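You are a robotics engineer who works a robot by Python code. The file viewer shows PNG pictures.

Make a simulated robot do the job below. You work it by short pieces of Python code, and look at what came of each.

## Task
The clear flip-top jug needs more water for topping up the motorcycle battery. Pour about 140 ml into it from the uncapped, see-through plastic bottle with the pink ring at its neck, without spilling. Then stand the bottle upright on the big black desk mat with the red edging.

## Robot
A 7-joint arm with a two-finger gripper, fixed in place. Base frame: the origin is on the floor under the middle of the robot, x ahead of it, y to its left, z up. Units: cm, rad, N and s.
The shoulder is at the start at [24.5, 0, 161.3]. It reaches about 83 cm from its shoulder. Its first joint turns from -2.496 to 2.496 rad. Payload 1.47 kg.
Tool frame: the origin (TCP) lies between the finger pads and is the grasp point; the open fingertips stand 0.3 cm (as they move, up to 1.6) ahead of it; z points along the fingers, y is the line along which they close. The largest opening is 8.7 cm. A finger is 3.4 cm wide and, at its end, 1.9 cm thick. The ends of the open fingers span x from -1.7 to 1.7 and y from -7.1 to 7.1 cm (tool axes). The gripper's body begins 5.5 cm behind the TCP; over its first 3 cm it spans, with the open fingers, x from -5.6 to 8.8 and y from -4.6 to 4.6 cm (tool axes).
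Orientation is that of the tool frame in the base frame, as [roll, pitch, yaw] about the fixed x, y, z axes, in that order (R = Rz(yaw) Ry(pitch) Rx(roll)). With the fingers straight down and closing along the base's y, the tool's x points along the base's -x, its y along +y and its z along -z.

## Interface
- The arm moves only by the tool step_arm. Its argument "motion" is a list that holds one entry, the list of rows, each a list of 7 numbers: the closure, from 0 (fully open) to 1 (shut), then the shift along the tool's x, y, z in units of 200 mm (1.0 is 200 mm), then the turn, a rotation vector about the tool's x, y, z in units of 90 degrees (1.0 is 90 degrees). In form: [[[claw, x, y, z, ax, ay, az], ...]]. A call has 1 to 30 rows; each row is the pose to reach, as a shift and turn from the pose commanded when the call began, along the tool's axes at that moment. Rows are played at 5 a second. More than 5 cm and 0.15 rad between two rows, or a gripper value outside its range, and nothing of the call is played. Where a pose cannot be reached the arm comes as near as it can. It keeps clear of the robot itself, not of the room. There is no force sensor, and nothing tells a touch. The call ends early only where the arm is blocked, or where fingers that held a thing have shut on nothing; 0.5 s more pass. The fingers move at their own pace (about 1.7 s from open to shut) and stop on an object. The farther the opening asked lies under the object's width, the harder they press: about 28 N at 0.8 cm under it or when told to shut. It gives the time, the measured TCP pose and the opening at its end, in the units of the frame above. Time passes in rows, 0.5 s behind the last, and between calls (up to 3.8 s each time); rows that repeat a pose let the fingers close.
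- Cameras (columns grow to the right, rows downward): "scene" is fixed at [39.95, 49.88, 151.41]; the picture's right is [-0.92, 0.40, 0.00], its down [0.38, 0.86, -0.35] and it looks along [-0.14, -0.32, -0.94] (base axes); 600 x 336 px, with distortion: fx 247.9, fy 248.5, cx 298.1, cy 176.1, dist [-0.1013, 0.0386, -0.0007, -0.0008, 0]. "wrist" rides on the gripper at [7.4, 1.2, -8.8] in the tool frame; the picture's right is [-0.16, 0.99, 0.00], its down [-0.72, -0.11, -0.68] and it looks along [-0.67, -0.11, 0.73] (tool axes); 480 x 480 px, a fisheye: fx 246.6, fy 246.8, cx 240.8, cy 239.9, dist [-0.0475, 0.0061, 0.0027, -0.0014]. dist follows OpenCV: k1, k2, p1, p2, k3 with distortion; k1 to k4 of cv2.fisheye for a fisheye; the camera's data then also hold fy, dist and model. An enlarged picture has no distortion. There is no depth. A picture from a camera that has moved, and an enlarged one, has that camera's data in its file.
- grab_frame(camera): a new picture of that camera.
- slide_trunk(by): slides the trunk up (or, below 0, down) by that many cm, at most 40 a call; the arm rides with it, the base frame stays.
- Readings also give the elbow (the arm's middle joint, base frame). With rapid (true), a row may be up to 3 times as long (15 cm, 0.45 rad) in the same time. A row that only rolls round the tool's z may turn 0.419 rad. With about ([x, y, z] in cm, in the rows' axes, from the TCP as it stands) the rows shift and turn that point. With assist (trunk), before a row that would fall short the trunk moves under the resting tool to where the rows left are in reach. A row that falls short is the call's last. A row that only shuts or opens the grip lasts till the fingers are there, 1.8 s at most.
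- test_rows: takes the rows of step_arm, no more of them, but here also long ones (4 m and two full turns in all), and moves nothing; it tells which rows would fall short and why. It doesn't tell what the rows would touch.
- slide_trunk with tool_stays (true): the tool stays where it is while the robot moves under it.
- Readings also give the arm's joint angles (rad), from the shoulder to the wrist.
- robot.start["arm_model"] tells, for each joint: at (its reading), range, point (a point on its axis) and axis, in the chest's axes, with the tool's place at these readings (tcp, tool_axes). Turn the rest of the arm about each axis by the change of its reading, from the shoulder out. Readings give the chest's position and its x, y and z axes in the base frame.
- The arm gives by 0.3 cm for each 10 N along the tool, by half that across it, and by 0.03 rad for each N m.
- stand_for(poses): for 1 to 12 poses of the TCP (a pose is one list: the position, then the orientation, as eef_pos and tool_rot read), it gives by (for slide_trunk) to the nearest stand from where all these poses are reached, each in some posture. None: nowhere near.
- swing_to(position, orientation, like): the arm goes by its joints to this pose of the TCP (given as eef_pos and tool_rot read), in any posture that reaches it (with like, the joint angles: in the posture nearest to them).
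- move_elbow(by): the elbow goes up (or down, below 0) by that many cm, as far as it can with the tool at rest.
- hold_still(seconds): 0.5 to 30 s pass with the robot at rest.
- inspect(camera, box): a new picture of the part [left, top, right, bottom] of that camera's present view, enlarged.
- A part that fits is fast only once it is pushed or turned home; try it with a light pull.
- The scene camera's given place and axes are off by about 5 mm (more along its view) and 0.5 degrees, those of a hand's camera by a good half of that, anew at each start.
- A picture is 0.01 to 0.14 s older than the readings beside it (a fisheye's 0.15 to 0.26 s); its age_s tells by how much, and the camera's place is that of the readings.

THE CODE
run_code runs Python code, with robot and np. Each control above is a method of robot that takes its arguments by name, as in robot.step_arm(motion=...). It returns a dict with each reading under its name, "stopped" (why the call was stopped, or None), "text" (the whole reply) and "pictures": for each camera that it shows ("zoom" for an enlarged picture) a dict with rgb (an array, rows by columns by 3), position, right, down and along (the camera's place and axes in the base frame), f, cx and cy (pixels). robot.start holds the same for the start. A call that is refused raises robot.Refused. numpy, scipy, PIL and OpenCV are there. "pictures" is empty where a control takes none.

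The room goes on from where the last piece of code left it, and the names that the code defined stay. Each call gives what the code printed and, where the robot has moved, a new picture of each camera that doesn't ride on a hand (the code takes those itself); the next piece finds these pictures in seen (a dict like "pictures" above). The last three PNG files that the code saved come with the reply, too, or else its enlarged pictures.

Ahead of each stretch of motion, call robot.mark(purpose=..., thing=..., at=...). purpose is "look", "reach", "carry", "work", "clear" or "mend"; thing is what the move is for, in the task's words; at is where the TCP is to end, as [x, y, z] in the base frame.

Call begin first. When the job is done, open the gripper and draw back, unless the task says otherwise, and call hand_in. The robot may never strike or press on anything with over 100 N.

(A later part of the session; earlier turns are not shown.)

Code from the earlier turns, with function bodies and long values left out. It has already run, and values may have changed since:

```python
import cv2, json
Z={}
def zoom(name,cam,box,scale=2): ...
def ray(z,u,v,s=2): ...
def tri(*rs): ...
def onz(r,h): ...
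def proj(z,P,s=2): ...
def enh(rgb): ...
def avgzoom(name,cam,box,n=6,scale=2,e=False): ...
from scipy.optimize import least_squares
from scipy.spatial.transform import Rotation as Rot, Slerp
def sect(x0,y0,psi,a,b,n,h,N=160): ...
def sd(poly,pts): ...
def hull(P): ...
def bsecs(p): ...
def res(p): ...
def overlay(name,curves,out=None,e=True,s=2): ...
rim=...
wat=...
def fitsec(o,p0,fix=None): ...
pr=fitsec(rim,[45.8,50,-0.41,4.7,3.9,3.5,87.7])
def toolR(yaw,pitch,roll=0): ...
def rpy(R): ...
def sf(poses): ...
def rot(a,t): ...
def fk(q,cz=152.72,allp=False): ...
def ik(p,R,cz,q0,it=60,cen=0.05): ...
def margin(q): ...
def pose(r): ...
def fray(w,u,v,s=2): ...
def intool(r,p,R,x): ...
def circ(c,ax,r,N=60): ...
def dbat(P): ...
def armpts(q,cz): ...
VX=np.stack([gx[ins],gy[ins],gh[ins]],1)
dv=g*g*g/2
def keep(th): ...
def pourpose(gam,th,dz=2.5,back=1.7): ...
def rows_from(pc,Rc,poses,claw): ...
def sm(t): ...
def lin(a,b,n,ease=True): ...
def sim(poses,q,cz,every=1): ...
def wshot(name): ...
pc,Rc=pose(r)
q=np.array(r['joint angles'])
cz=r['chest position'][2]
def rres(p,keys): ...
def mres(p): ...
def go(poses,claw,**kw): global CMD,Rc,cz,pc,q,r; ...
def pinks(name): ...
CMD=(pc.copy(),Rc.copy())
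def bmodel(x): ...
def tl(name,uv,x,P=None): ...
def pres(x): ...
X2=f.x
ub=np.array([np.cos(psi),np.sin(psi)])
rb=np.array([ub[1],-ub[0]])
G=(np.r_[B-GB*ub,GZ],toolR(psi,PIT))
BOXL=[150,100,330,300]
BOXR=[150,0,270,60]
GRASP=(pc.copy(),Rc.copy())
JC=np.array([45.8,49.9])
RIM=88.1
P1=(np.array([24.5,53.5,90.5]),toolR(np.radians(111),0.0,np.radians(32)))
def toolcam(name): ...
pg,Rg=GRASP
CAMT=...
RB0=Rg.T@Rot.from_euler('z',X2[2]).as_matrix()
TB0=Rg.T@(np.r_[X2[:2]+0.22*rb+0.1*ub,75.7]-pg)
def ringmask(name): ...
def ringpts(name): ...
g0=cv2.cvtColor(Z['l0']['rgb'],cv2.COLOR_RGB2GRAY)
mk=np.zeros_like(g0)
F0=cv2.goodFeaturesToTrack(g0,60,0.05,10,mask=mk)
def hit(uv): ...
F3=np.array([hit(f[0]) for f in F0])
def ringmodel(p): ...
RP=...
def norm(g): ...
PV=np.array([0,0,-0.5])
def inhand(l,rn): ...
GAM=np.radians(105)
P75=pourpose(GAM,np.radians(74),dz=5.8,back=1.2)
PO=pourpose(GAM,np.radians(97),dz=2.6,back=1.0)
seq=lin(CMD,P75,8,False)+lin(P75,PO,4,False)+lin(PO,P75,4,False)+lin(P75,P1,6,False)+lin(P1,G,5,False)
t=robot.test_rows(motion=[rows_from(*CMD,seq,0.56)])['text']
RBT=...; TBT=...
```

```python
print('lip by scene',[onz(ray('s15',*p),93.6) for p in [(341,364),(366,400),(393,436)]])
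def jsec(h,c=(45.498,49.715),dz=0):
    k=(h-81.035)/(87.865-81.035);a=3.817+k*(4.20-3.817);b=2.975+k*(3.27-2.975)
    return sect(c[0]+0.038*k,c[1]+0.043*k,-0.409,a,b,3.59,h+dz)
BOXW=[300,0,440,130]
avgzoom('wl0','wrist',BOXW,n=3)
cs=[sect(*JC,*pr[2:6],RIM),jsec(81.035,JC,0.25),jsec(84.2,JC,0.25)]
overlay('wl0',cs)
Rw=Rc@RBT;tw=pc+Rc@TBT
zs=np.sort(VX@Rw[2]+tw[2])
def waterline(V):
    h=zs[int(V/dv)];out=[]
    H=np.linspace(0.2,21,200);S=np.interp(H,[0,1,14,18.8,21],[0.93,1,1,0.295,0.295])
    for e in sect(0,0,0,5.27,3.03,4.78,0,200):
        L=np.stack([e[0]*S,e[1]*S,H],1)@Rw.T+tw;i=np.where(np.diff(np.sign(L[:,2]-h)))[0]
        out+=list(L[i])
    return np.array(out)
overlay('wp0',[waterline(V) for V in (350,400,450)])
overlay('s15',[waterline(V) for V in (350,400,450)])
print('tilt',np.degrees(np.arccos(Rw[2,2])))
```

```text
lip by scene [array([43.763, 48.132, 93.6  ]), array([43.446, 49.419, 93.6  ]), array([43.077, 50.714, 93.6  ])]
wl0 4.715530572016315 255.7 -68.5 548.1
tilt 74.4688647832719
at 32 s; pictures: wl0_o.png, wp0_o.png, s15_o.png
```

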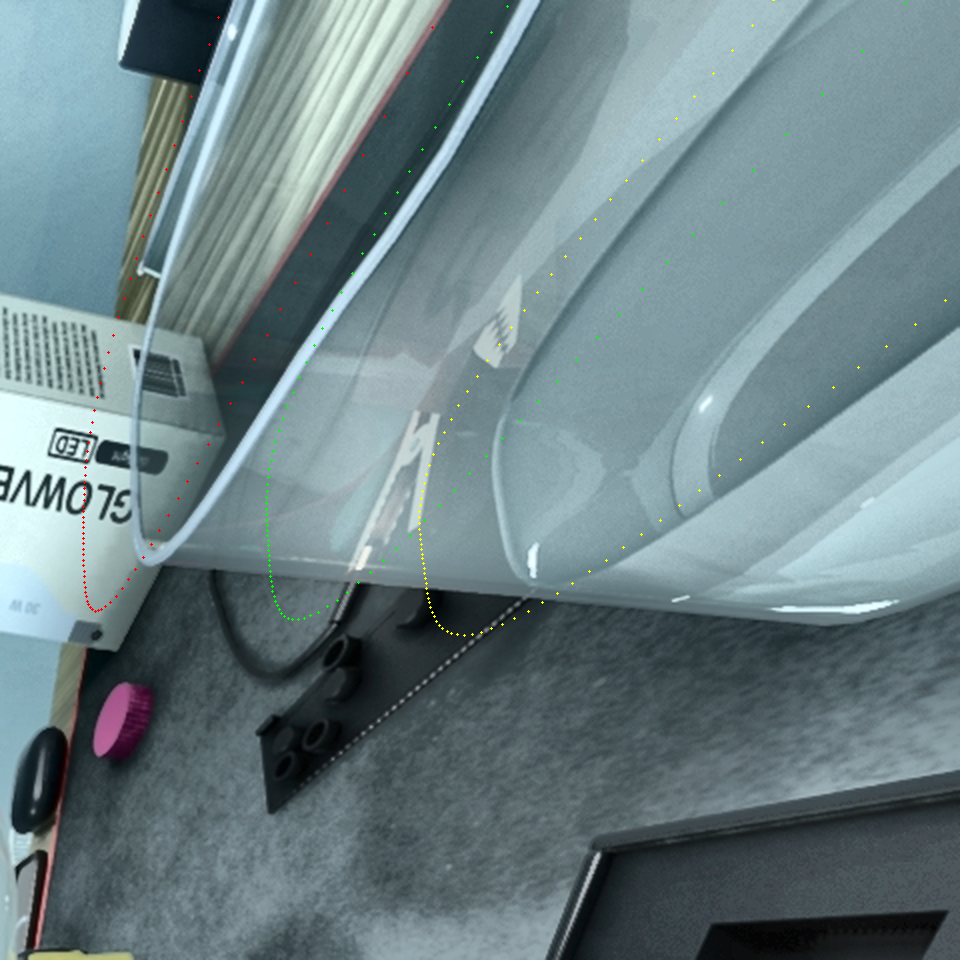

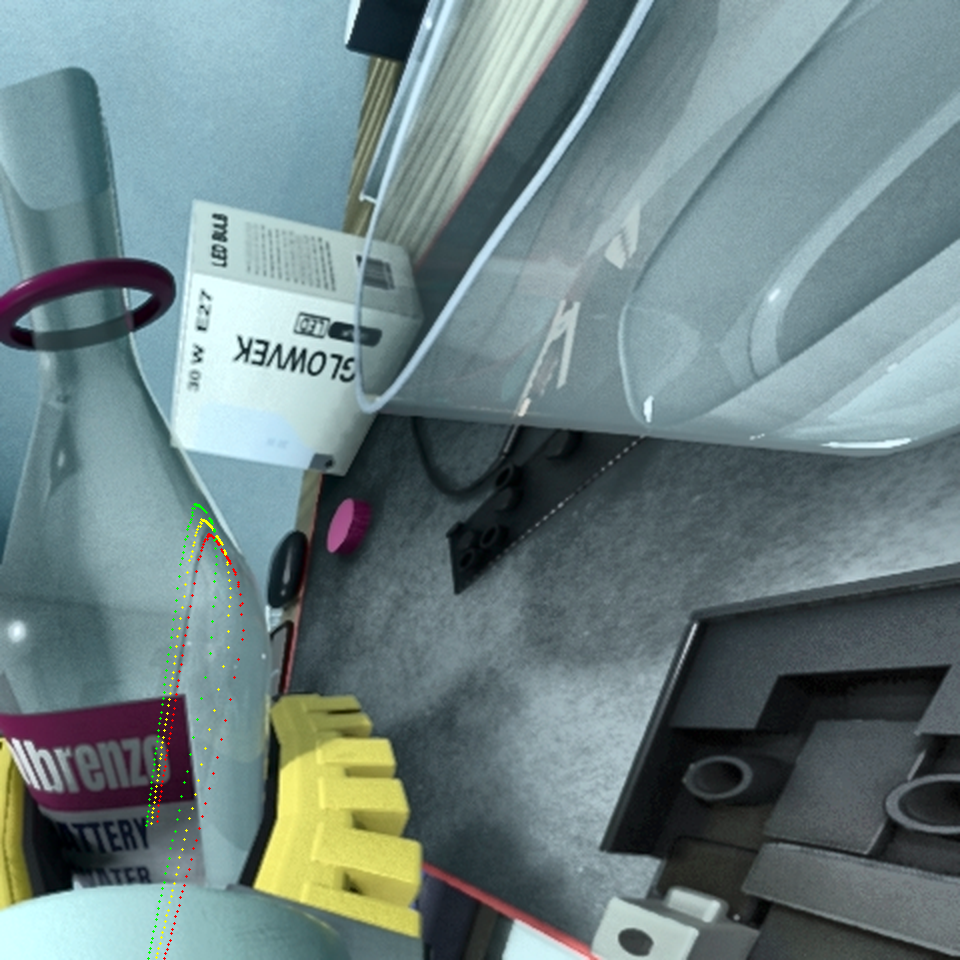

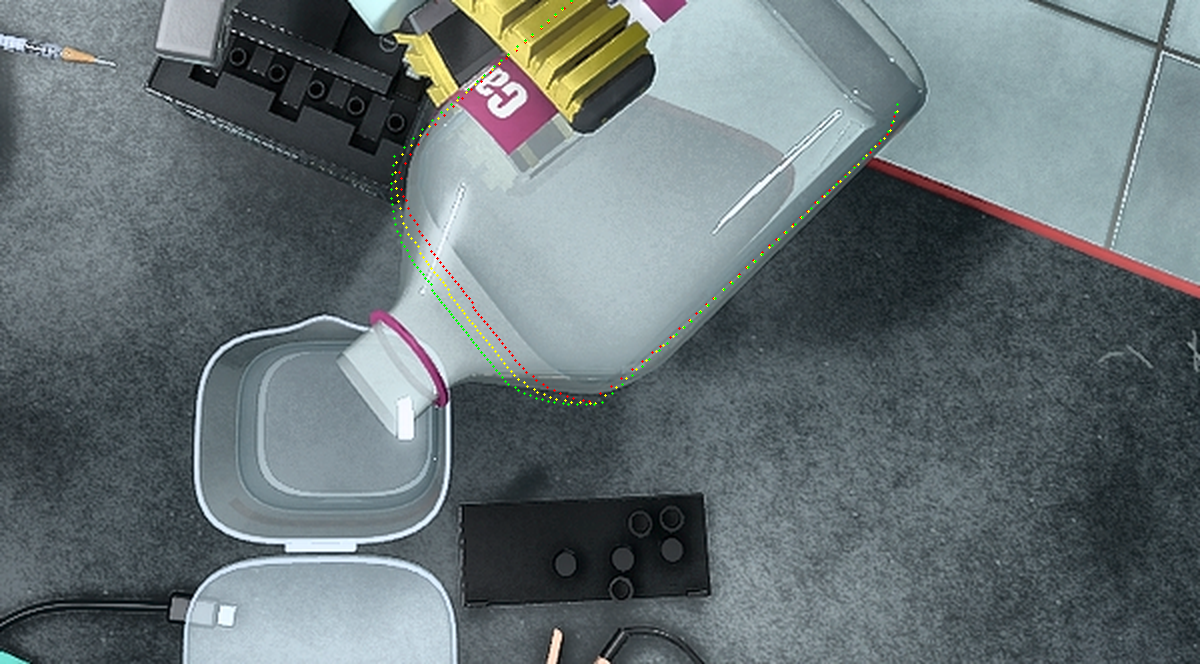

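```python
avgzoom('s16','scene',[245,245,315,295],n=2)
PTS={'plate1':[('sj',770,279),('wj',599,243)],'plate2':[('sj',776,406),('wj',746,272)],'knob':[('sj',903,351),('wj',778,122)],
'usb':[('sj',477,416),('wj',557,566)],'tc':[('sb',1066,339),('wb',340,444)],
'plate3':[('sj',1076,264),('wl0',270,811)],
'batm':[('s14',362,128),('wbat',514,351),('wp0',634,941)],'batp':[('s14',197,62),('wbat',289,577)],
'hole':[('s15',396,122),('wbat',601,398),('wp0',717,779)],'batc':[('s15',398,205),('wbat',699,432),('wp0',693,613)],
'lab1':[('sb3',358,305),('wg0',460,759),('wb3',508,712)],'lab2':[('sb3',308,303),('wg0',468,850),('wb3',512,794)],
'lab3':[('s9',420,231),('wg5',428,490),('wh0',273,617)],'lab4':[('s9',290,233),('wg5',513,859)],
'box1':[('wall',520,640),('wh0',566,640),('wg4',839,734)],
'ring1':[('sb3',867,400),('wg0',346,335),('wb3',395,314),('wb2',652,600)]}
CUR=[('rim','sj2',rim['sj2']),('rim','wj',rim['wj']),('wat','sj2',wat['sj2']),('wat','wj',wat['wj']),
('rim','wl0',[(205,140),(165,275),(143,380),(136,470),(139,535),(153,555),(185,530),(240,458),(320,335),(400,222)]),
('wat','wl0',[(790,25),(700,125),(600,258),(520,378),(496,450),(503,530),(527,580),(570,584),(640,545),(760,460),(900,364)])]
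def sring(name):
    a=Z[name]['rgb'].astype(int);m=((a[...,0]-a[...,1]>30)&(a[...,2]-a[...,1]>12)).astype(np.uint8);return m
grp={'wj':0,'wb':0,'wbat':0,'wall':0,'wb2':0,'wb3':1,'wg0':2,'wg4':3,'wg5':3,'wh0':4,'wl0':5,'wp0':5}
def adj(z,e):
    M=np.stack([z['right'],z['down'],z['along']],1);z=dict(z);z['position']=np.array(z['position'])+M@e[:3]
    M=M@Rot.from_rotvec(e[3:]).as_matrix();z['right'],z['down'],z['along']=M.T;return z
SS=np.array([.4,.4,.7,.007,.007,.007]);SW=np.array([.22,.22,.4,.004,.004,.004]);SP=np.array([.07,.07,.07,.002,.002,.002])
def cam(x,k): return adj(Z[k],x[:6]*SS) if k[0]=='s' else adj(Z[k],x[6:12]*SW+x[12+6*grp[k]:18+6*grp[k]]*SP)
P0=np.concatenate([tri(*[ray(*o) for o in v])[0] for v in PTS.values()])
def jcur(j,w): return sect(j[0],j[1],j[2],j[3],j[3]*j[4],j[5],j[6],240) if w=='rim' else sect(j[0],j[1],j[2],j[7],j[7]*j[4],j[5],j[8],240)
def bres(x):
    x=x-10;C={k:cam(x,k) for k in set([o[0] for v in PTS.values() for o in v]+[c[1] for c in CUR])}
    j=x[48:57];P=x[57:].reshape(-1,3);o=[x[:48]]
    for p,v in zip(P,PTS.values()):
        for k,u,vv in v:o.append((proj(C[k],p)[0]-[u,vv])/2.5)
    for w_,k,v in CUR:o.append(sd(proj(C[k],jcur(j,w_)),v)/3)
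    return np.concatenate(o)
x0=np.r_[np.zeros(48),46,49.8,-0.41,4.28,0.78,3.58,87.4,3.82,80.5,P0]
f=least_squares(bres,x0+10,loss='soft_l1',f_scale=2,diff_step=1e-6,x_scale='jac',max_nfev=40);XB=f.x-10
print('scene',XB[:6]*SS,'wrist',XB[6:12]*SW,'\npose',XB[12:48].round(1),'\njug',XB[48:57],'rms',np.sqrt((f.fun[48:]**2).mean()))
for k,p in zip(PTS,XB[57:].reshape(-1,3)):print(k,p)
```

```text
s16 0.4006760374832664 1565.4 417.0 -437.7
scene [-0.307 -0.251 -0.19  -0.007 -0.004 -0.001] wrist [ 0.085  0.122  0.451 -0.001  0.003  0.   ] 
pose [ 0.3 -0.1 -0.3  0.1 -0.1  0.2 -1.7 -0.5 -0.3  0.2 -0.5 -0.2 -0.4  0.8  0.8 -0.3 -0.  -0.3  0.6 -0.7 -0.2  0.4  0.4 -0.2  1.6  0.9  0.  -0.3  0.3
  0.3 -0.3 -0.2  0.2 -0.2  0.3  0.2] 
jug [46.214 49.779 -0.406  4.332  0.779  3.527 87.396  3.86  80.636] rms 0.7713043608338482
plate1 [43.316 54.562 75.069]
plate2 [44.532 58.044 75.383]
knob [40.265 58.117 75.573]
usb [53.324 54.47  75.395]
tc [ 3.085 68.233 74.959]
plate3 [34.135 58.075 75.075]
batm [37.871 38.447 83.44 ]
batp [44.048 32.294 83.357]
hole [39.82  40.48  83.088]
batc [41.034 42.909 83.296]
lab1 [21.896 59.088 89.032]
lab2 [21.864 59.097 86.475]
lab3 [20.364 57.436 89.053]
lab4 [20.413 57.368 80.885]
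box1 [32.571 81.342 74.89 ]
ring1 [17.387 62.327 94.586]
at 32 s; pictures: s16.png
```

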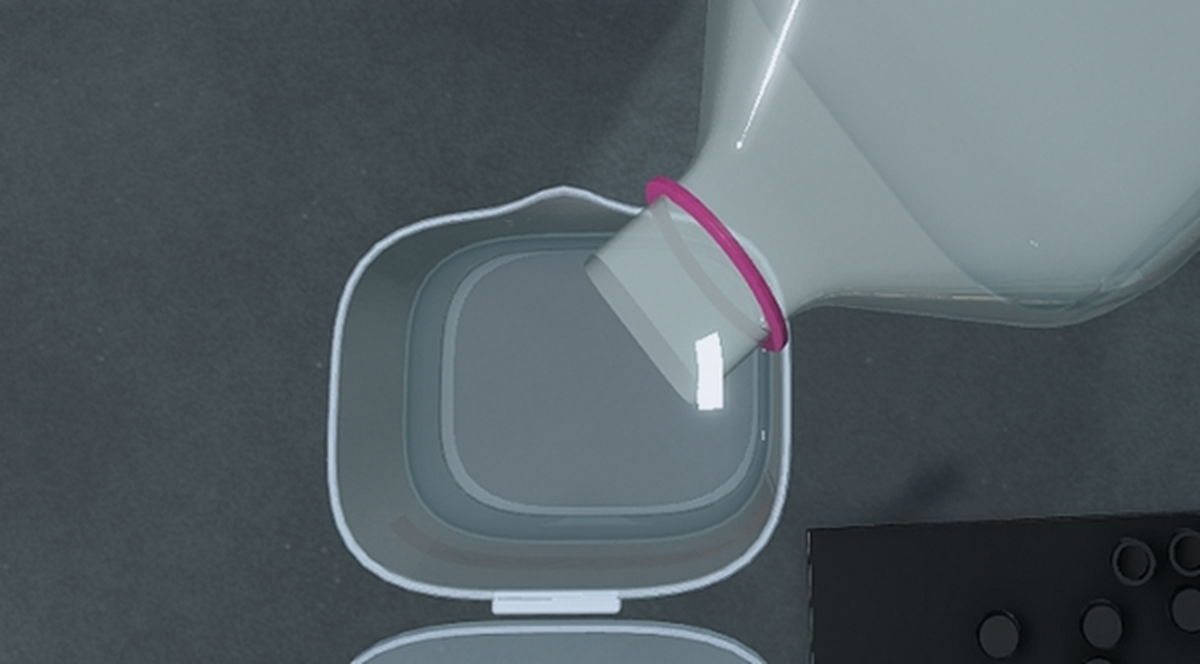

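```python
JJ=XB[48:57];JC=JJ[:2].copy();RIM=JJ[6];H0=JJ[8];SL=(JJ[3]-0.09-JJ[7])/(RIM-H0)
from math import gamma
KA=4*gamma(1+1/JJ[5])**2/gamma(1+2/JJ[5])*JJ[4]
ja=lambda h:JJ[7]+SL*(h-H0)
def vol(h,h0=H0): return KA*(ja(h)**3-ja(h0)**3)/(3*SL)
def js(h,N=240): return sect(JJ[0],JJ[1],JJ[2],ja(h),ja(h)*JJ[4],JJ[5],h,N)
HS=np.arange(78.5,86.6,0.02)
print(SL,[(round(h,2),round(vol(h))) for h in (81,82,83,83.5,83.8,84)])
from scipy.ndimage import map_coordinates,gaussian_filter1d as gf
BOXJ=[250,258,305,290]
def sprof(z):
    c=adj(z,XB[:6]*SS);im=z['rgb'].astype(float).mean(2);idx=np.r_[0:22,212:240]
    UV=np.array([proj(c,js(h)[idx],1) for h in HS])
    return map_coordinates(im,[UV[...,1],UV[...,0]],order=1).mean(1)
def slevel(z):
    p=sprof(z);rg_=gf(p,4)-gf(p,18);m=(HS>80)&(HS<86.1);i=np.argmax(np.where(m,rg_,-9));return HS[i],rg_[i]
zb=avgzoom('sl0','scene',BOXJ,n=1,e=True);HB=slevel(zb)[0];print(slevel(zb),slevel(Z['sj2']),slevel(Z['s16']))
print(np.round(sprof(zb)[::8],1))
sc_=adj(Z['s16'],XB[:6]*SS)
lp=onz(ray(sc_,630,338),93.55);print('lip',lp,Rc.T@(lp-pc))
def wadj(name): return adj(Z[name],XB[6:12]*SW)
```

```text
0.05652016960832224 [(81, 15), (82, 59), (83, 103), (83.5, 126), (83.8, 140), (84, 149)]
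sl0 0.0 2432.2 506.5 -811.1
(np.float64(80.61999999999958), np.float64(8.150822768467464)) (np.float64(80.61999999999958), np.float64(8.097214481702238)) (np.float64(80.65999999999957), np.float64(7.6857537907429645))
[100.6 100.1  99.5  98.9  98.1  97.8  97.4  96.1  94.1  91.5  88.9  89.5  97.5 106.1 102.8  93.   90.9  91.7  92.   92.   92.1  92.   91.8  91.6
  91.7  91.8  91.7  91.6  91.7  91.8  91.8  91.8  92.   91.9  91.8  92.1  92.1  92.2  92.1  92.1  92.   92.   92.2  92.   92.1  92.2  92.1  92.1
  92.   92.2  92.2]
lip [44.157 49.326 93.55 ] [11.069  0.964  3.002]
at 32 s; pictures: sl0.png
```

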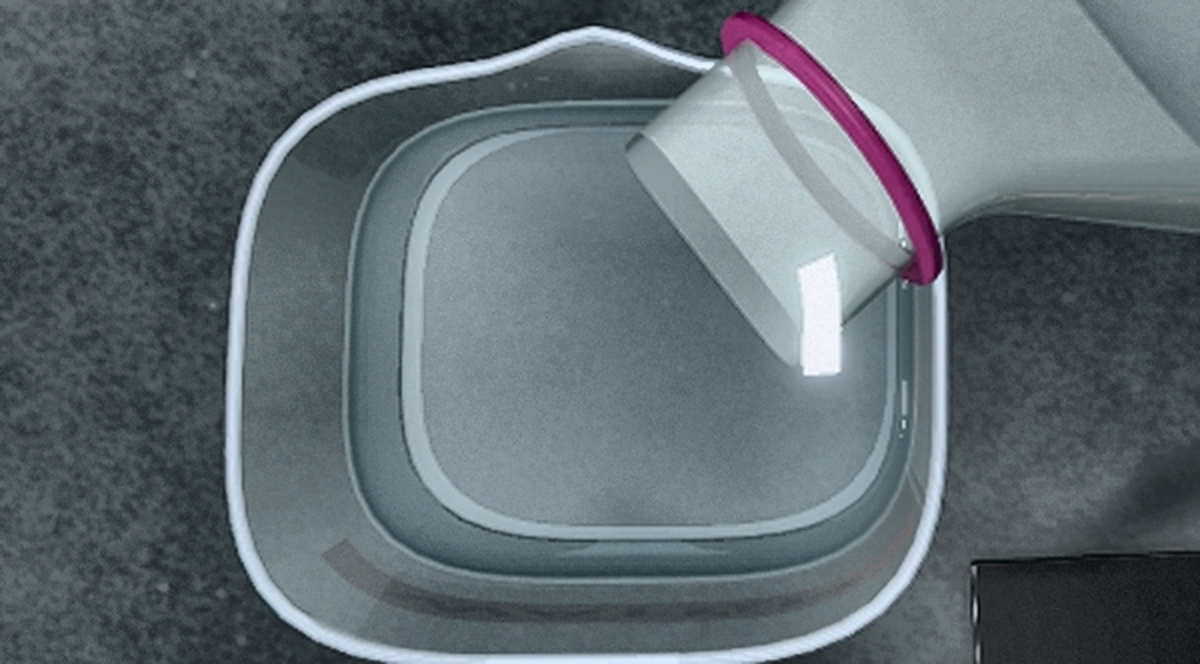

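```python
LIP=np.array([11.1,0.93,3.05]);DZ=2.9;BK=0.9
def PP(deg): return pourpose(GAM,np.radians(deg),dz=DZ,back=BK)
TH=86.0
poses=lin(CMD,PP(TH),11)
print(robot.test_rows(motion=[rows_from(*CMD,poses+[PP(90),PP(96)],0.56)])['text'])
robot.mark(purpose="work",thing="pour about 140 ml from the bottle into the clear flip-top jug",at=list(map(float,PP(93)[0])))
go(poses,0.56)
N=5
def check(show=True):
    global N,RBT,TBT
    k=str(N);N+=1
    avgzoom('r'+k,'wrist',BOXR,n=1);avgzoom('l'+k,'wrist',BOXL,n=1)
    try:
        RBT,TBT=inhand('l'+k,'r'+k);print('bottle tilt',np.degrees(np.arccos((Rc@RBT)[2,2])))
    except Exception as e: print(e)
    z=avgzoom('sl'+k,'scene',BOXJ,n=1,e=True);h,s=slevel(z);print('level',round(h,2),round(s,1),'ml',round(vol(h,HB)))
    avgzoom('sv'+k,'scene',[240,240,340,296],n=1)
    avgzoom('wp'+k,'wrist',[180,0,420,140],n=1)
check()
```

```text
every row is in reach
time: 34.3
eef_pos: [35.33, 43.72, 90.27]
tool_rot: [-1.568, -0.071, 0.258]
width: 6.07
joint angles: [-0.635, 0.007, -0.382, 0.487, -2.407, 0.489, 0.22]
elbow: [27.51, 15.26, 85.75]
joints allow a turn about the tool's z of: [2.967, -3.491]
trunk travel left (down, up): [-50.3, 73.7]
chest position: [-0.05, 0.04, 112.72]
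chest axes: [[1.0, 0.0, -0.0003], [0.0, 1.0, -0.0004], [0.0003, 0.0004, 1.0]]
stopped None err [-0.045  0.003 -0.179] [ 0.003  0.004 -0.001] bat 6.4
r5 0.0 548.0 371.6 986.3
l5 0.0 501.9 242.1 347.4
l5 shift [-0.018  0.104 -0.16 ] rot deg [-1.272 -2.63   0.272] res 0.7
bottle tilt 86.34795056157033
sl5 0.0 2432.2 506.5 -811.1
level 80.62 8.3 ml 0
sv5 0.0 1398.4 346.6 -362.3
wp5 0.0 186.7 79.5 400.2
at 35 s; pictures: scene, sl5.png, sv5.png, wp5.png
```

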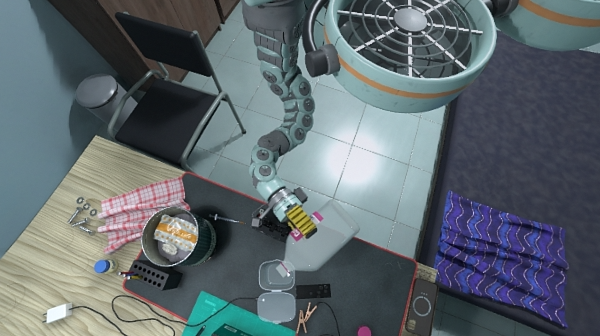

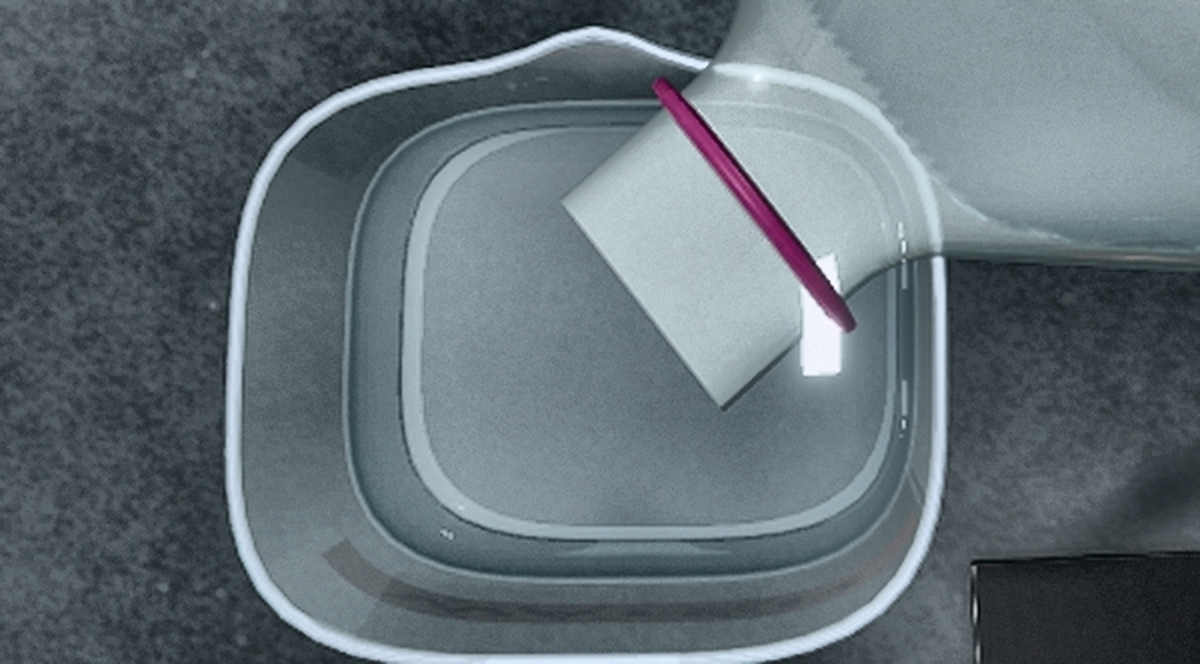

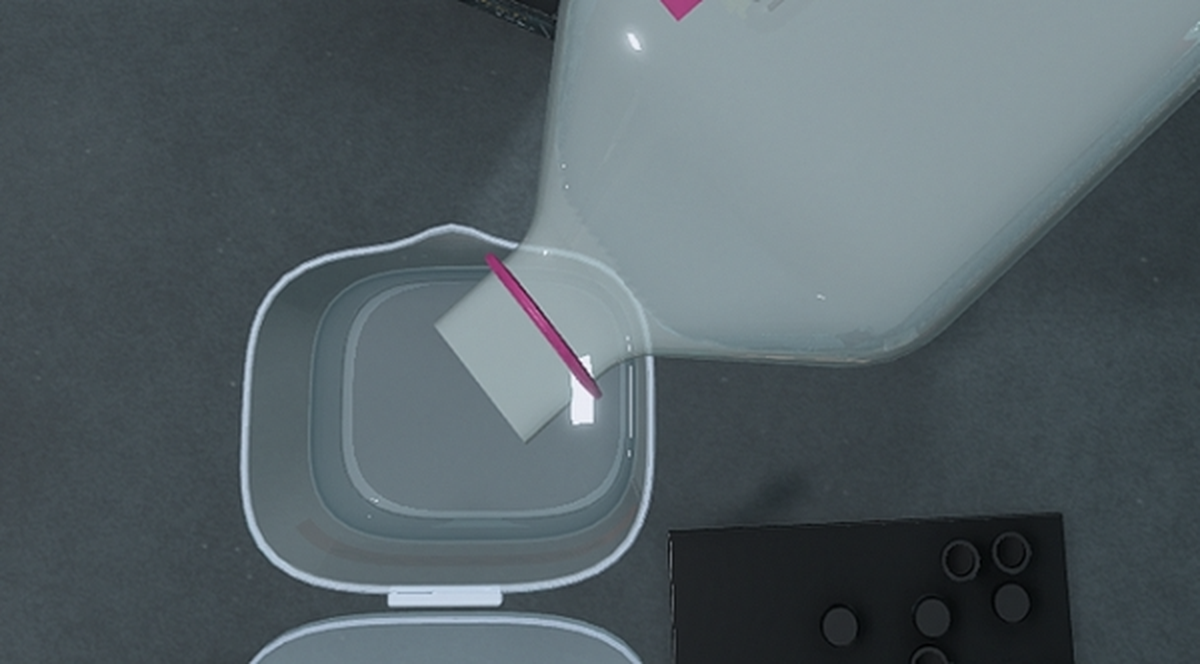

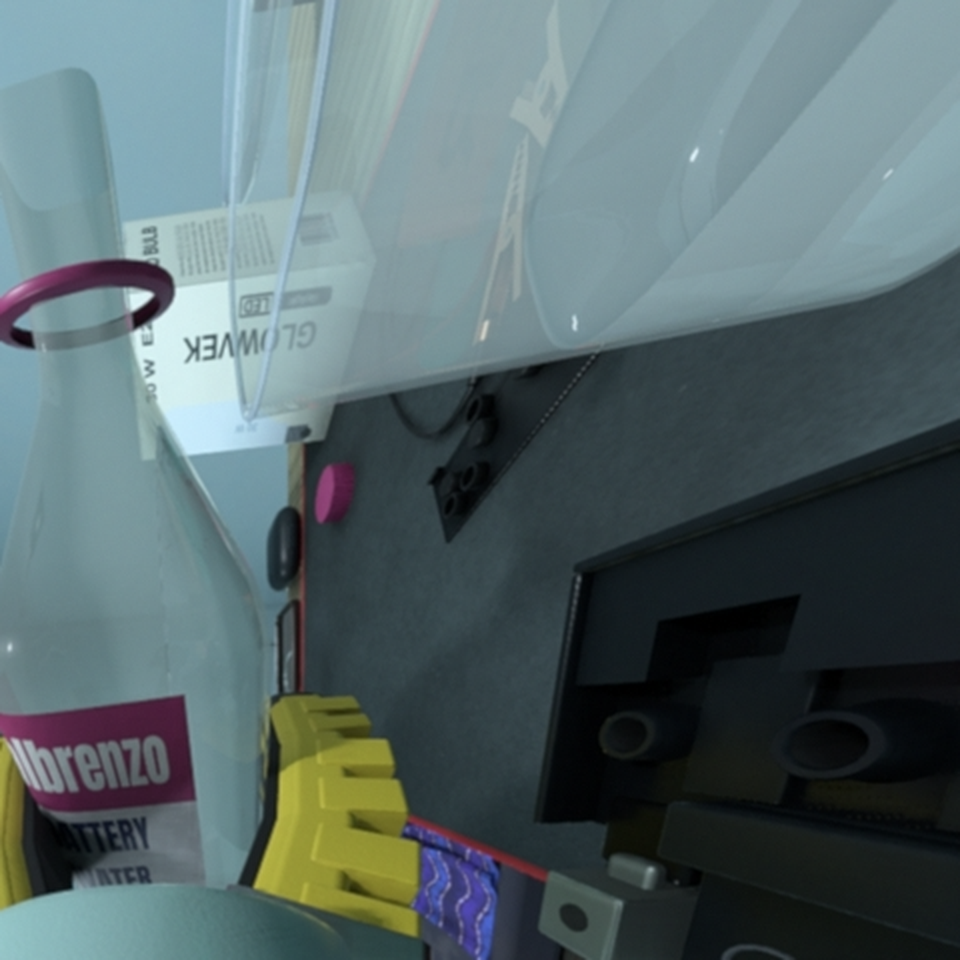

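```python
def tilt(to,n):
    global TH
    poses=[PP(TH+(to-TH)*t) for t in sm(np.arange(1,n+1)/n)];TH=to
    return go(poses,0.56)
tilt(91.0,8)
check()
```

```text
time: 37.3
eef_pos: [35.36, 43.69, 91.25]
tool_rot: [-1.569, 0.022, 0.255]
width: 6.01
joint angles: [-0.658, 0.014, -0.375, 0.497, -2.412, 0.49, 0.36]
elbow: [27.56, 14.79, 86.0]
joints allow a turn about the tool's z of: [2.793, -3.665]
trunk travel left (down, up): [-50.3, 73.7]
chest position: [-0.05, 0.04, 112.76]
chest axes: [[1.0, 0.0, -0.0003], [0.0, 1.0, -0.0004], [0.0003, 0.0004, 1.0]]
stopped None err [-0.069 -0.042 -0.169] [0.002 0.007 0.005] bat 7.5
r6 0.0 548.0 371.6 986.3
l6 0.0 501.9 242.1 347.4
l6 shift [-0.018  0.103 -0.164] rot deg [-1.254 -2.649  0.293] res 0.65
bottle tilt 91.6962943571388
sl6 0.0 2432.2 506.5 -811.1
level 81.48 1.0 ml 37
sv6 0.0 1398.4 346.6 -362.3
wp6 0.0 186.7 79.5 400.2
at 40 s; pictures: scene, sl6.png, sv6.png, wp6.png
```

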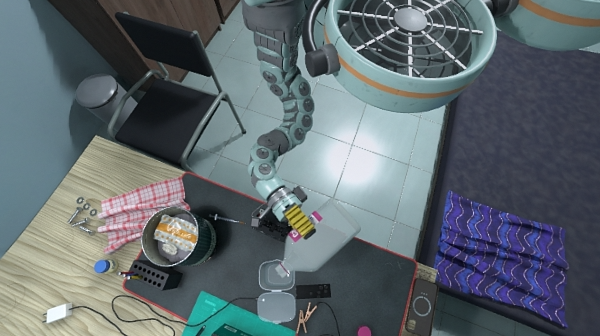

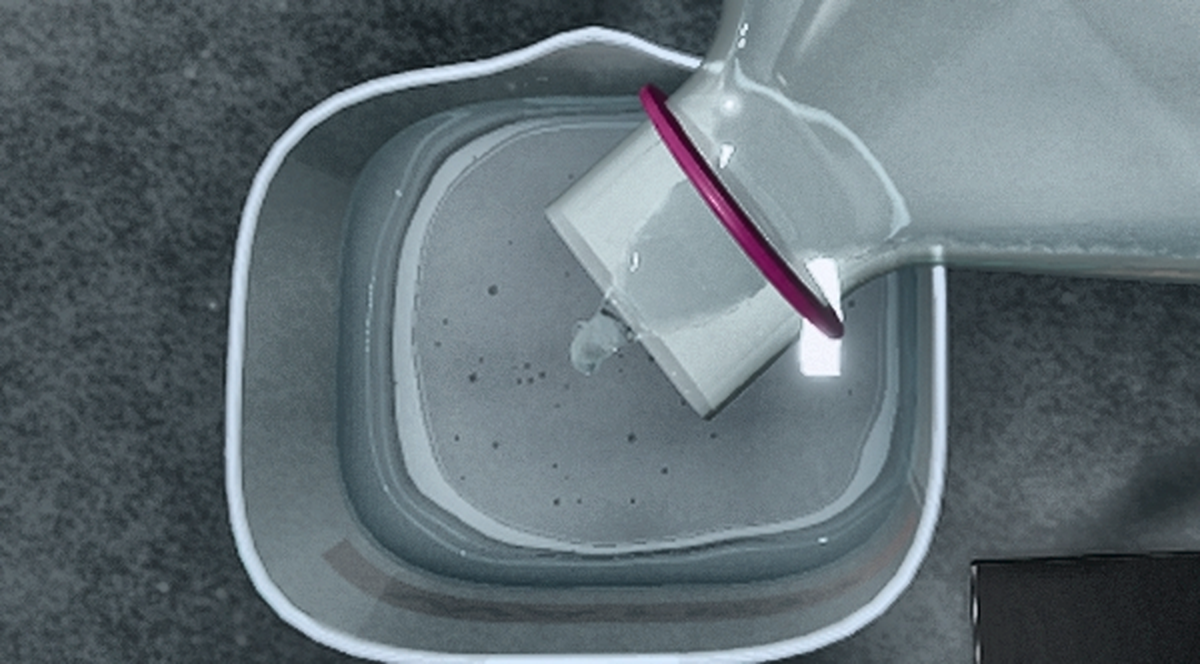

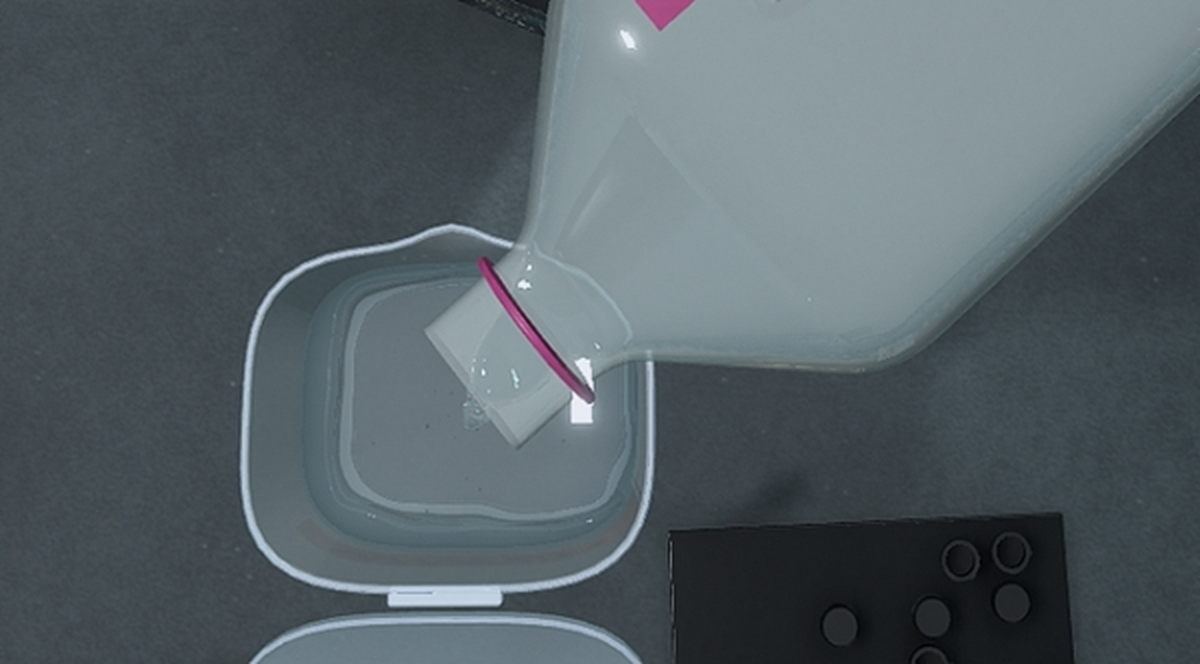

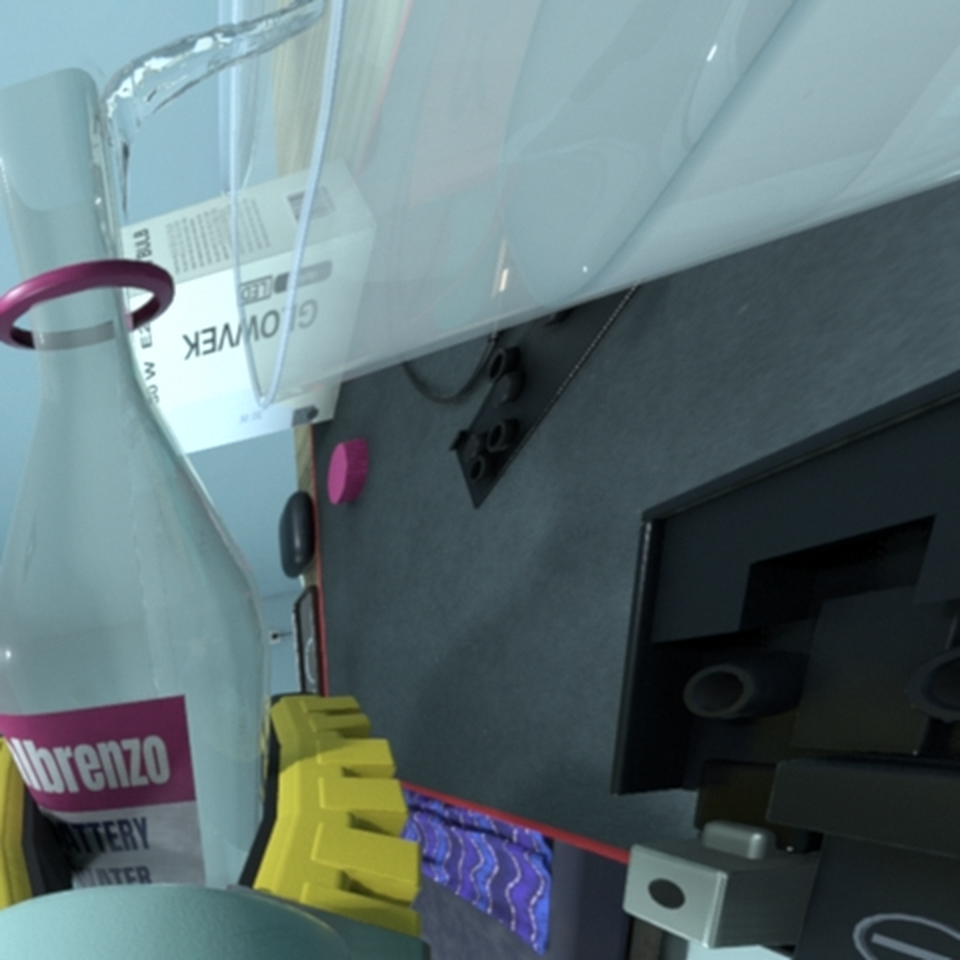

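```python
cj=adj(Z['sl0'],XB[:6]*SS);idx=np.r_[0:22,212:240]
UVJ=np.array([proj(cj,js(h)[idx],1) for h in HS])
def tprof(z):
    a=z['rgb'].astype(float);im=(a[...,1]+a[...,2]-2*a[...,0])/a.mean(2)*100
    return map_coordinates(im,[UVJ[...,1],UVJ[...,0]],order=1).mean(1)
def tlevel(z):
    p=tprof(z);d=-gf(p,8,order=1);m=(HS>80.2)&(HS<86);i=np.argmax(np.where(m,d,-9));return round(HS[i],2),round(d[i]*20,1)
z=avgzoom('sl7','scene',BOXJ,n=1,e=True)
for k in ('sl0','sl5','sl6','sl7'):
    print(k,tlevel(Z[k]),slevel(Z[k]));print(np.round(tprof(Z[k])[75:300:6],1));print(np.round(sprof(Z[k])[75:300:6],1))
N=8
```

```text
sl7 0.0 2432.2 506.5 -811.1
sl0 (np.float64(80.46), np.float64(13.1)) (np.float64(80.61999999999958), np.float64(8.150822768467464))
[50.6 51.9 51.3 47.7 42.1 37.3 35.2 35.2 35.5 35.  34.5 34.4 34.6 34.8 34.8 34.8 35.1 34.9 34.9 35.  34.7 34.4 34.4 34.6 34.7 34.7 34.6 34.7 34.9
 34.9 34.7 34.6 34.7 34.8 34.7 34.7 34.8 34.8]
[ 90.4  88.7  89.1  93.8 101.4 106.5 103.8  96.3  91.4  91.   91.6  91.9  92.   92.   92.1  92.1  91.9  91.8  91.6  91.7  91.7  91.8  91.7  91.7
  91.6  91.7  91.7  91.9  91.8  91.8  92.   91.9  91.9  91.8  92.1  92.1  92.1  92.2]
sl5 (np.float64(80.46), np.float64(12.6)) (np.float64(80.61999999999958), np.float64(8.271049013476599))
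[50.3 51.6 51.1 47.7 42.3 37.6 35.5 35.5 35.7 35.2 34.7 34.6 34.6 34.9 35.1 34.9 34.8 35.  34.9 34.6 34.6 34.5 34.5 34.4 34.4 34.5 34.5 34.4 34.6
 34.9 35.  34.9 34.8 34.7 34.7 34.9 35.  35. ]
[ 90.4  88.6  89.   93.8 101.5 106.7 103.9  96.4  91.3  90.9  91.7  92.   92.1  92.1  92.2  92.2  92.1  91.9  91.7  91.7  91.7  91.8  91.8  91.7
  91.8  91.9  91.9  91.9  92.   91.9  91.9  92.   92.   92.1  92.   92.1  92.1  92.2]
sl6 (np.float64(81.58), np.float64(7.9)) (np.float64(81.47999999999941), np.float64(0.9828962991043966))
[44.9 45.4 45.8 46.1 46.4 46.8 47.7 48.7 49.5 49.8 48.8 47.  44.9 42.4 39.7 37.3 35.7 35.1 35.  34.8 34.7 34.7 34.5 34.6 34.8 35.  34.9 34.9 34.9
 34.8 34.6 34.8 34.9 34.9 34.7 34.8 34.8 34.8]
[95.2 94.4 93.6 93.  92.4 91.9 90.9 89.9 89.  88.5 89.6 91.5 92.4 92.4 92.3 92.  91.7 91.6 91.4 91.4 91.5 91.6 91.5 91.6 91.6 91.8 91.8 91.8 91.7
 91.9 91.9 91.9 91.9 91.9 91.9 91.9 92.1 92.1]
sl7 (np.float64(82.24), np.float64(8.0)) (np.float64(82.11999999999928), np.float64(1.1601101931047708))
[42.3 42.7 43.1 43.4 43.7 44.2 44.5 44.9 45.3 46.2 46.7 47.7 48.3 49.2 49.7 49.2 47.6 45.6 43.4 40.7 37.9 36.1 34.9 34.7 34.7 34.7 34.5 34.4 34.6
 34.7 35.  34.9 34.8 34.9 34.6 34.5 34.4 34.4]
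[98.4 97.9 97.3 96.9 96.4 96.2 95.6 95.  94.3 93.5 92.8 91.8 90.9 89.8 88.7 88.8 90.7 92.6 92.6 92.3 92.  91.6 91.4 91.3 91.6 91.7 91.7 91.9 91.9
 92.  92.  91.9 91.8 91.9 92.  92.2 92.2 92.1]
at 43 s; pictures: sl7.png
```

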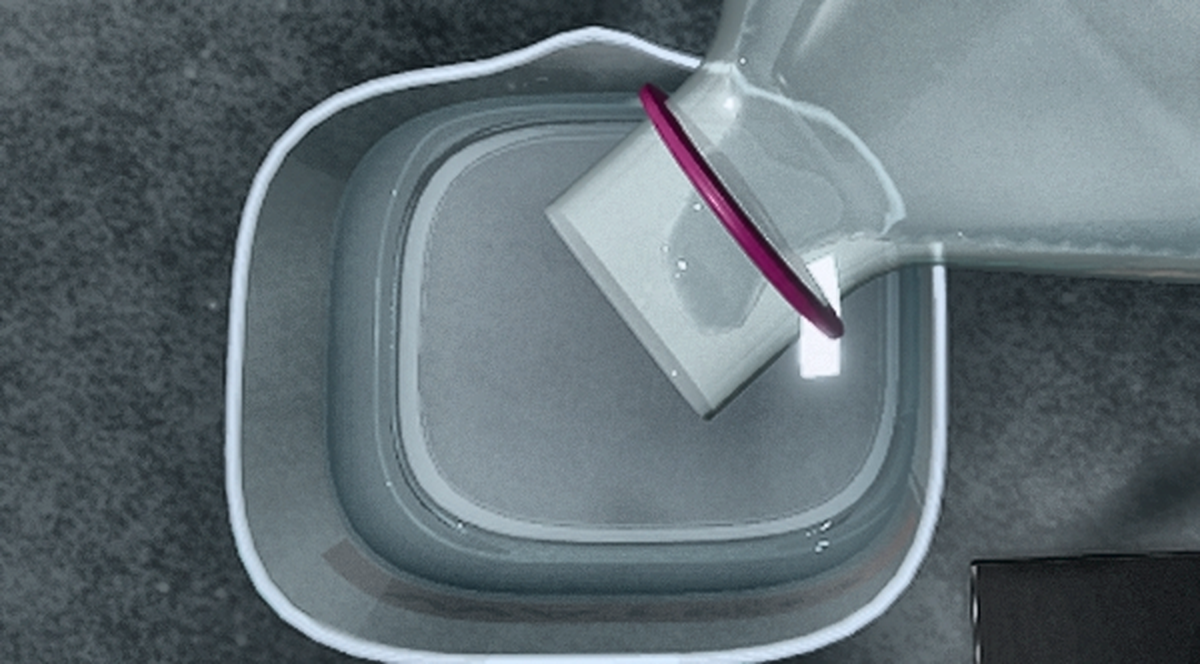

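```python
avgzoom('wl7','wrist',BOXW,n=2,e=True)
def wover(name,hs,out=None):
    Z['_t']=wadj(name);overlay('_t',[jcur(JJ,'rim')]+[js(h) for h in hs],out=out or name+'_o.png')
wover('wl7',[H0,82.3,83.8]);wover('wp5',[H0,82.3,83.8])
```

```text
wl7 2.2729680266203705 255.7 -68.5 548.1
at 43 s; pictures: wl7.png, wl7_o.png, wp5_o.png
```

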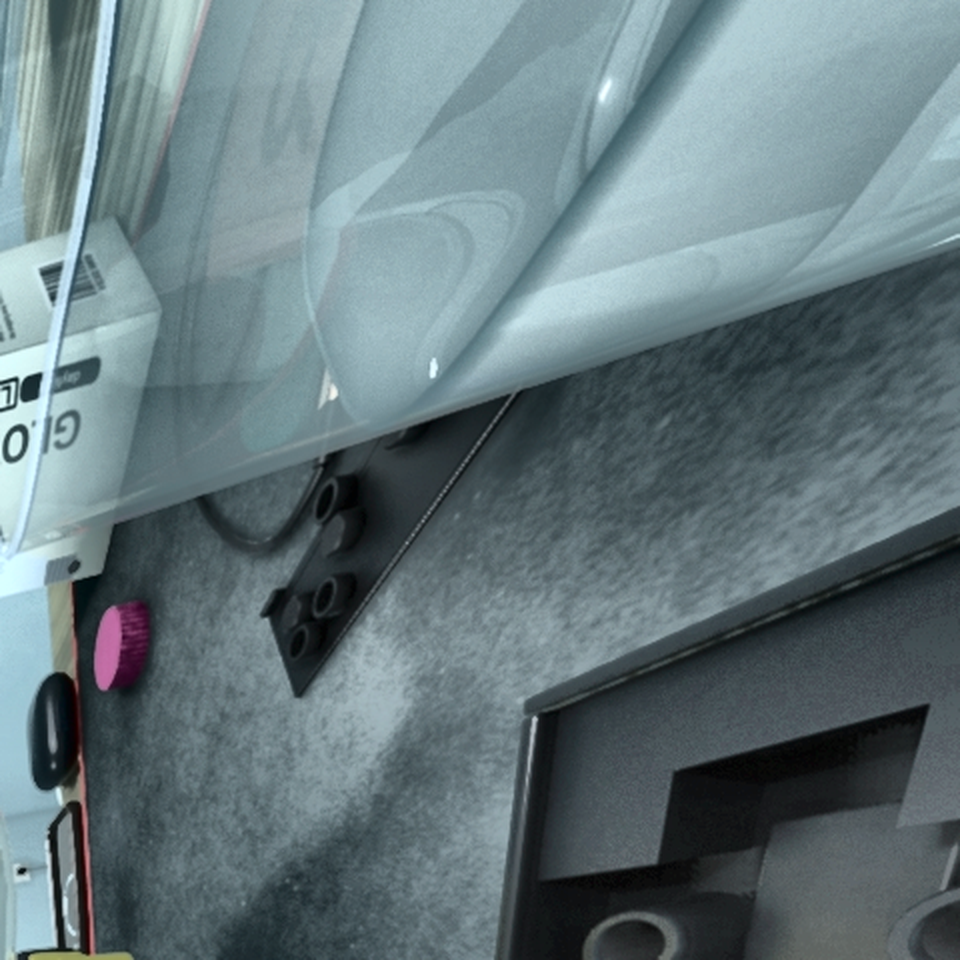

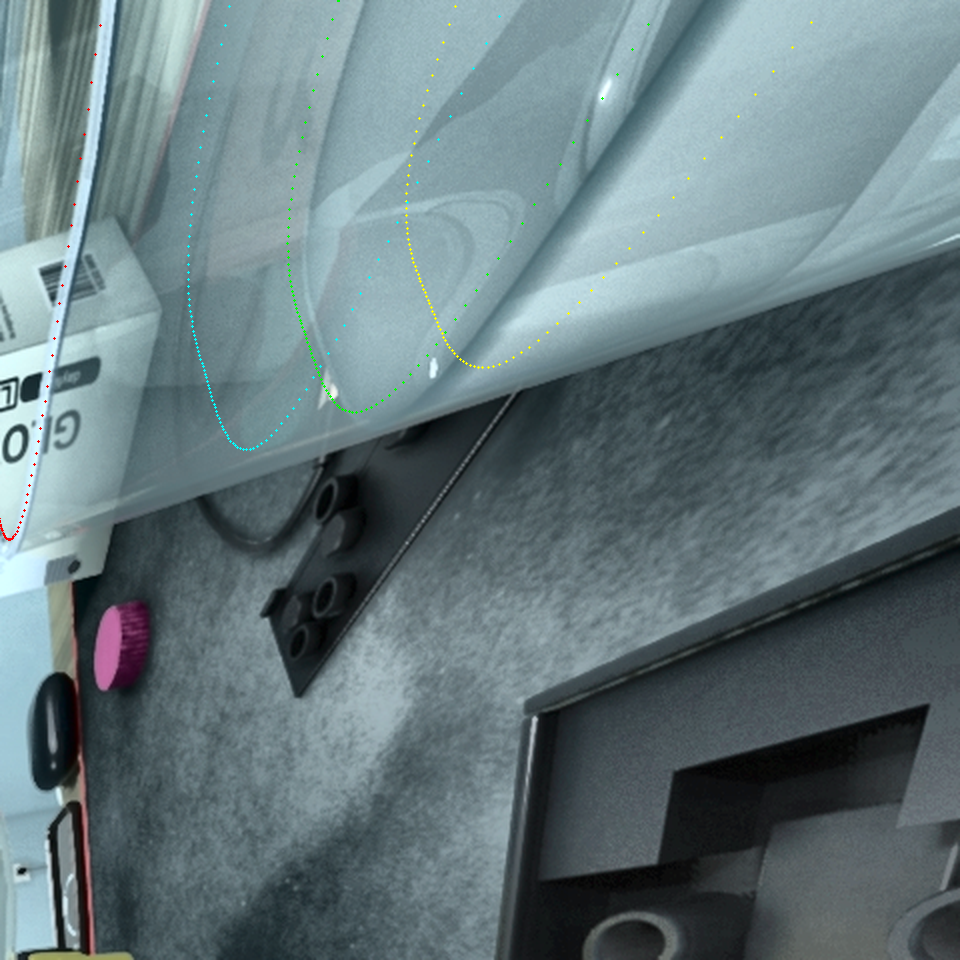

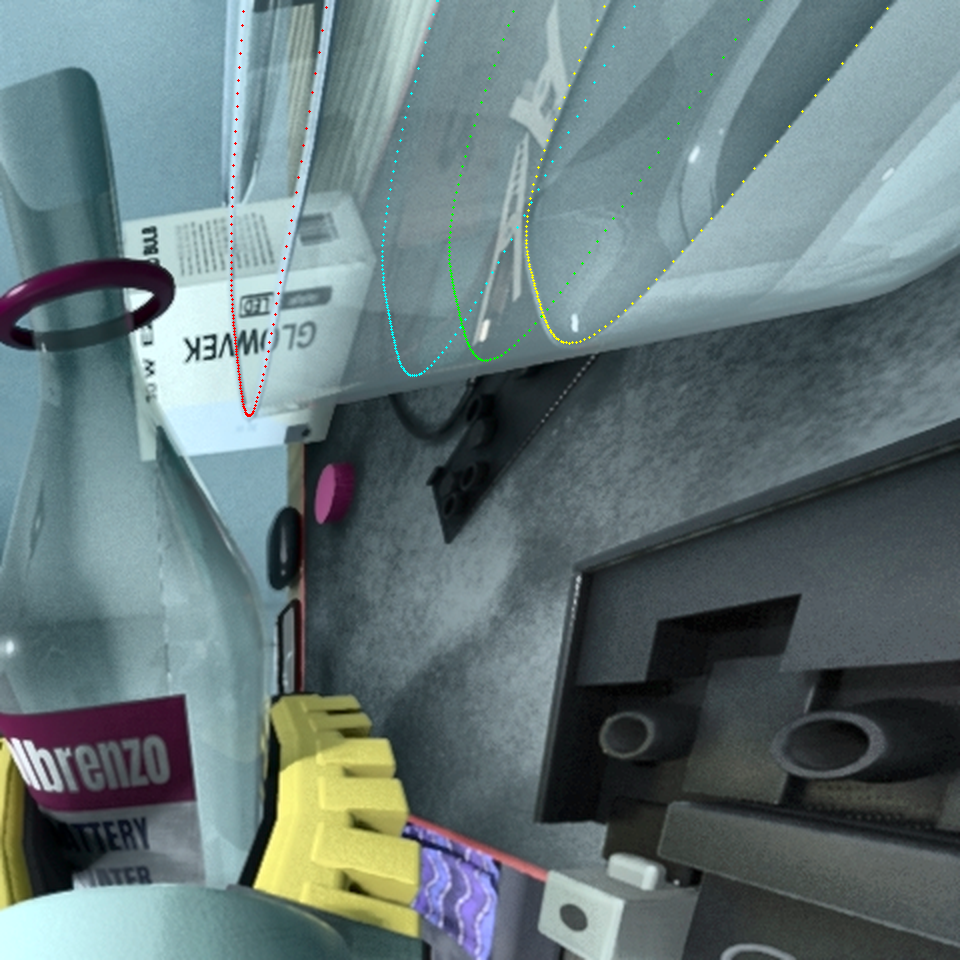

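```python
tilt(92.6,4)
for i in range(5):
    z=robot.inspect(camera='scene',box=BOXJ)['pictures']['zoom'];print(tlevel(z))
check()
print(tlevel(Z['sl8']))
wover('wp8',[H0,82.3,83.8])
```

```text
time: 44.7
eef_pos: [35.57, 43.65, 91.45]
tool_rot: [-1.573, 0.045, 0.254]
width: 6.07
joint angles: [-0.658, 0.016, -0.38, 0.499, -2.426, 0.494, 0.391]
elbow: [27.62, 14.98, 86.52]
joints allow a turn about the tool's z of: [2.793, -3.665]
trunk travel left (down, up): [-50.3, 73.7]
chest position: [-0.05, 0.04, 112.76]
chest axes: [[1.0, 0.0, -0.0003], [0.0, 1.0, -0.0003], [0.0003, 0.0003, 1.0]]
stopped None err [ 0.106 -0.091 -0.278] [-0.002  0.008 -0.   ] bat 7.8
(np.float64(82.38), np.float64(8.3))
(np.float64(82.54), np.float64(7.9))
(np.float64(82.4), np.float64(7.9))
(np.float64(82.6), np.float64(7.9))
(np.float64(82.66), np.float64(7.7))
r8 0.0 548.0 371.6 986.3
l8 0.0 501.9 242.1 347.4
l8 shift [-0.019  0.104 -0.167] rot deg [-1.187 -2.645  0.235] res 0.62
bottle tilt 92.96270942555046
sl8 0.0 2432.2 506.5 -811.1
level 82.86 1.2 ml 98
sv8 0.0 1398.4 346.6 -362.3
wp8 0.0 186.7 79.5 400.2
(np.float64(82.9), np.float64(8.1))
at 49 s; pictures: scene, sv8.png, wp8.png, wp8_o.png
```

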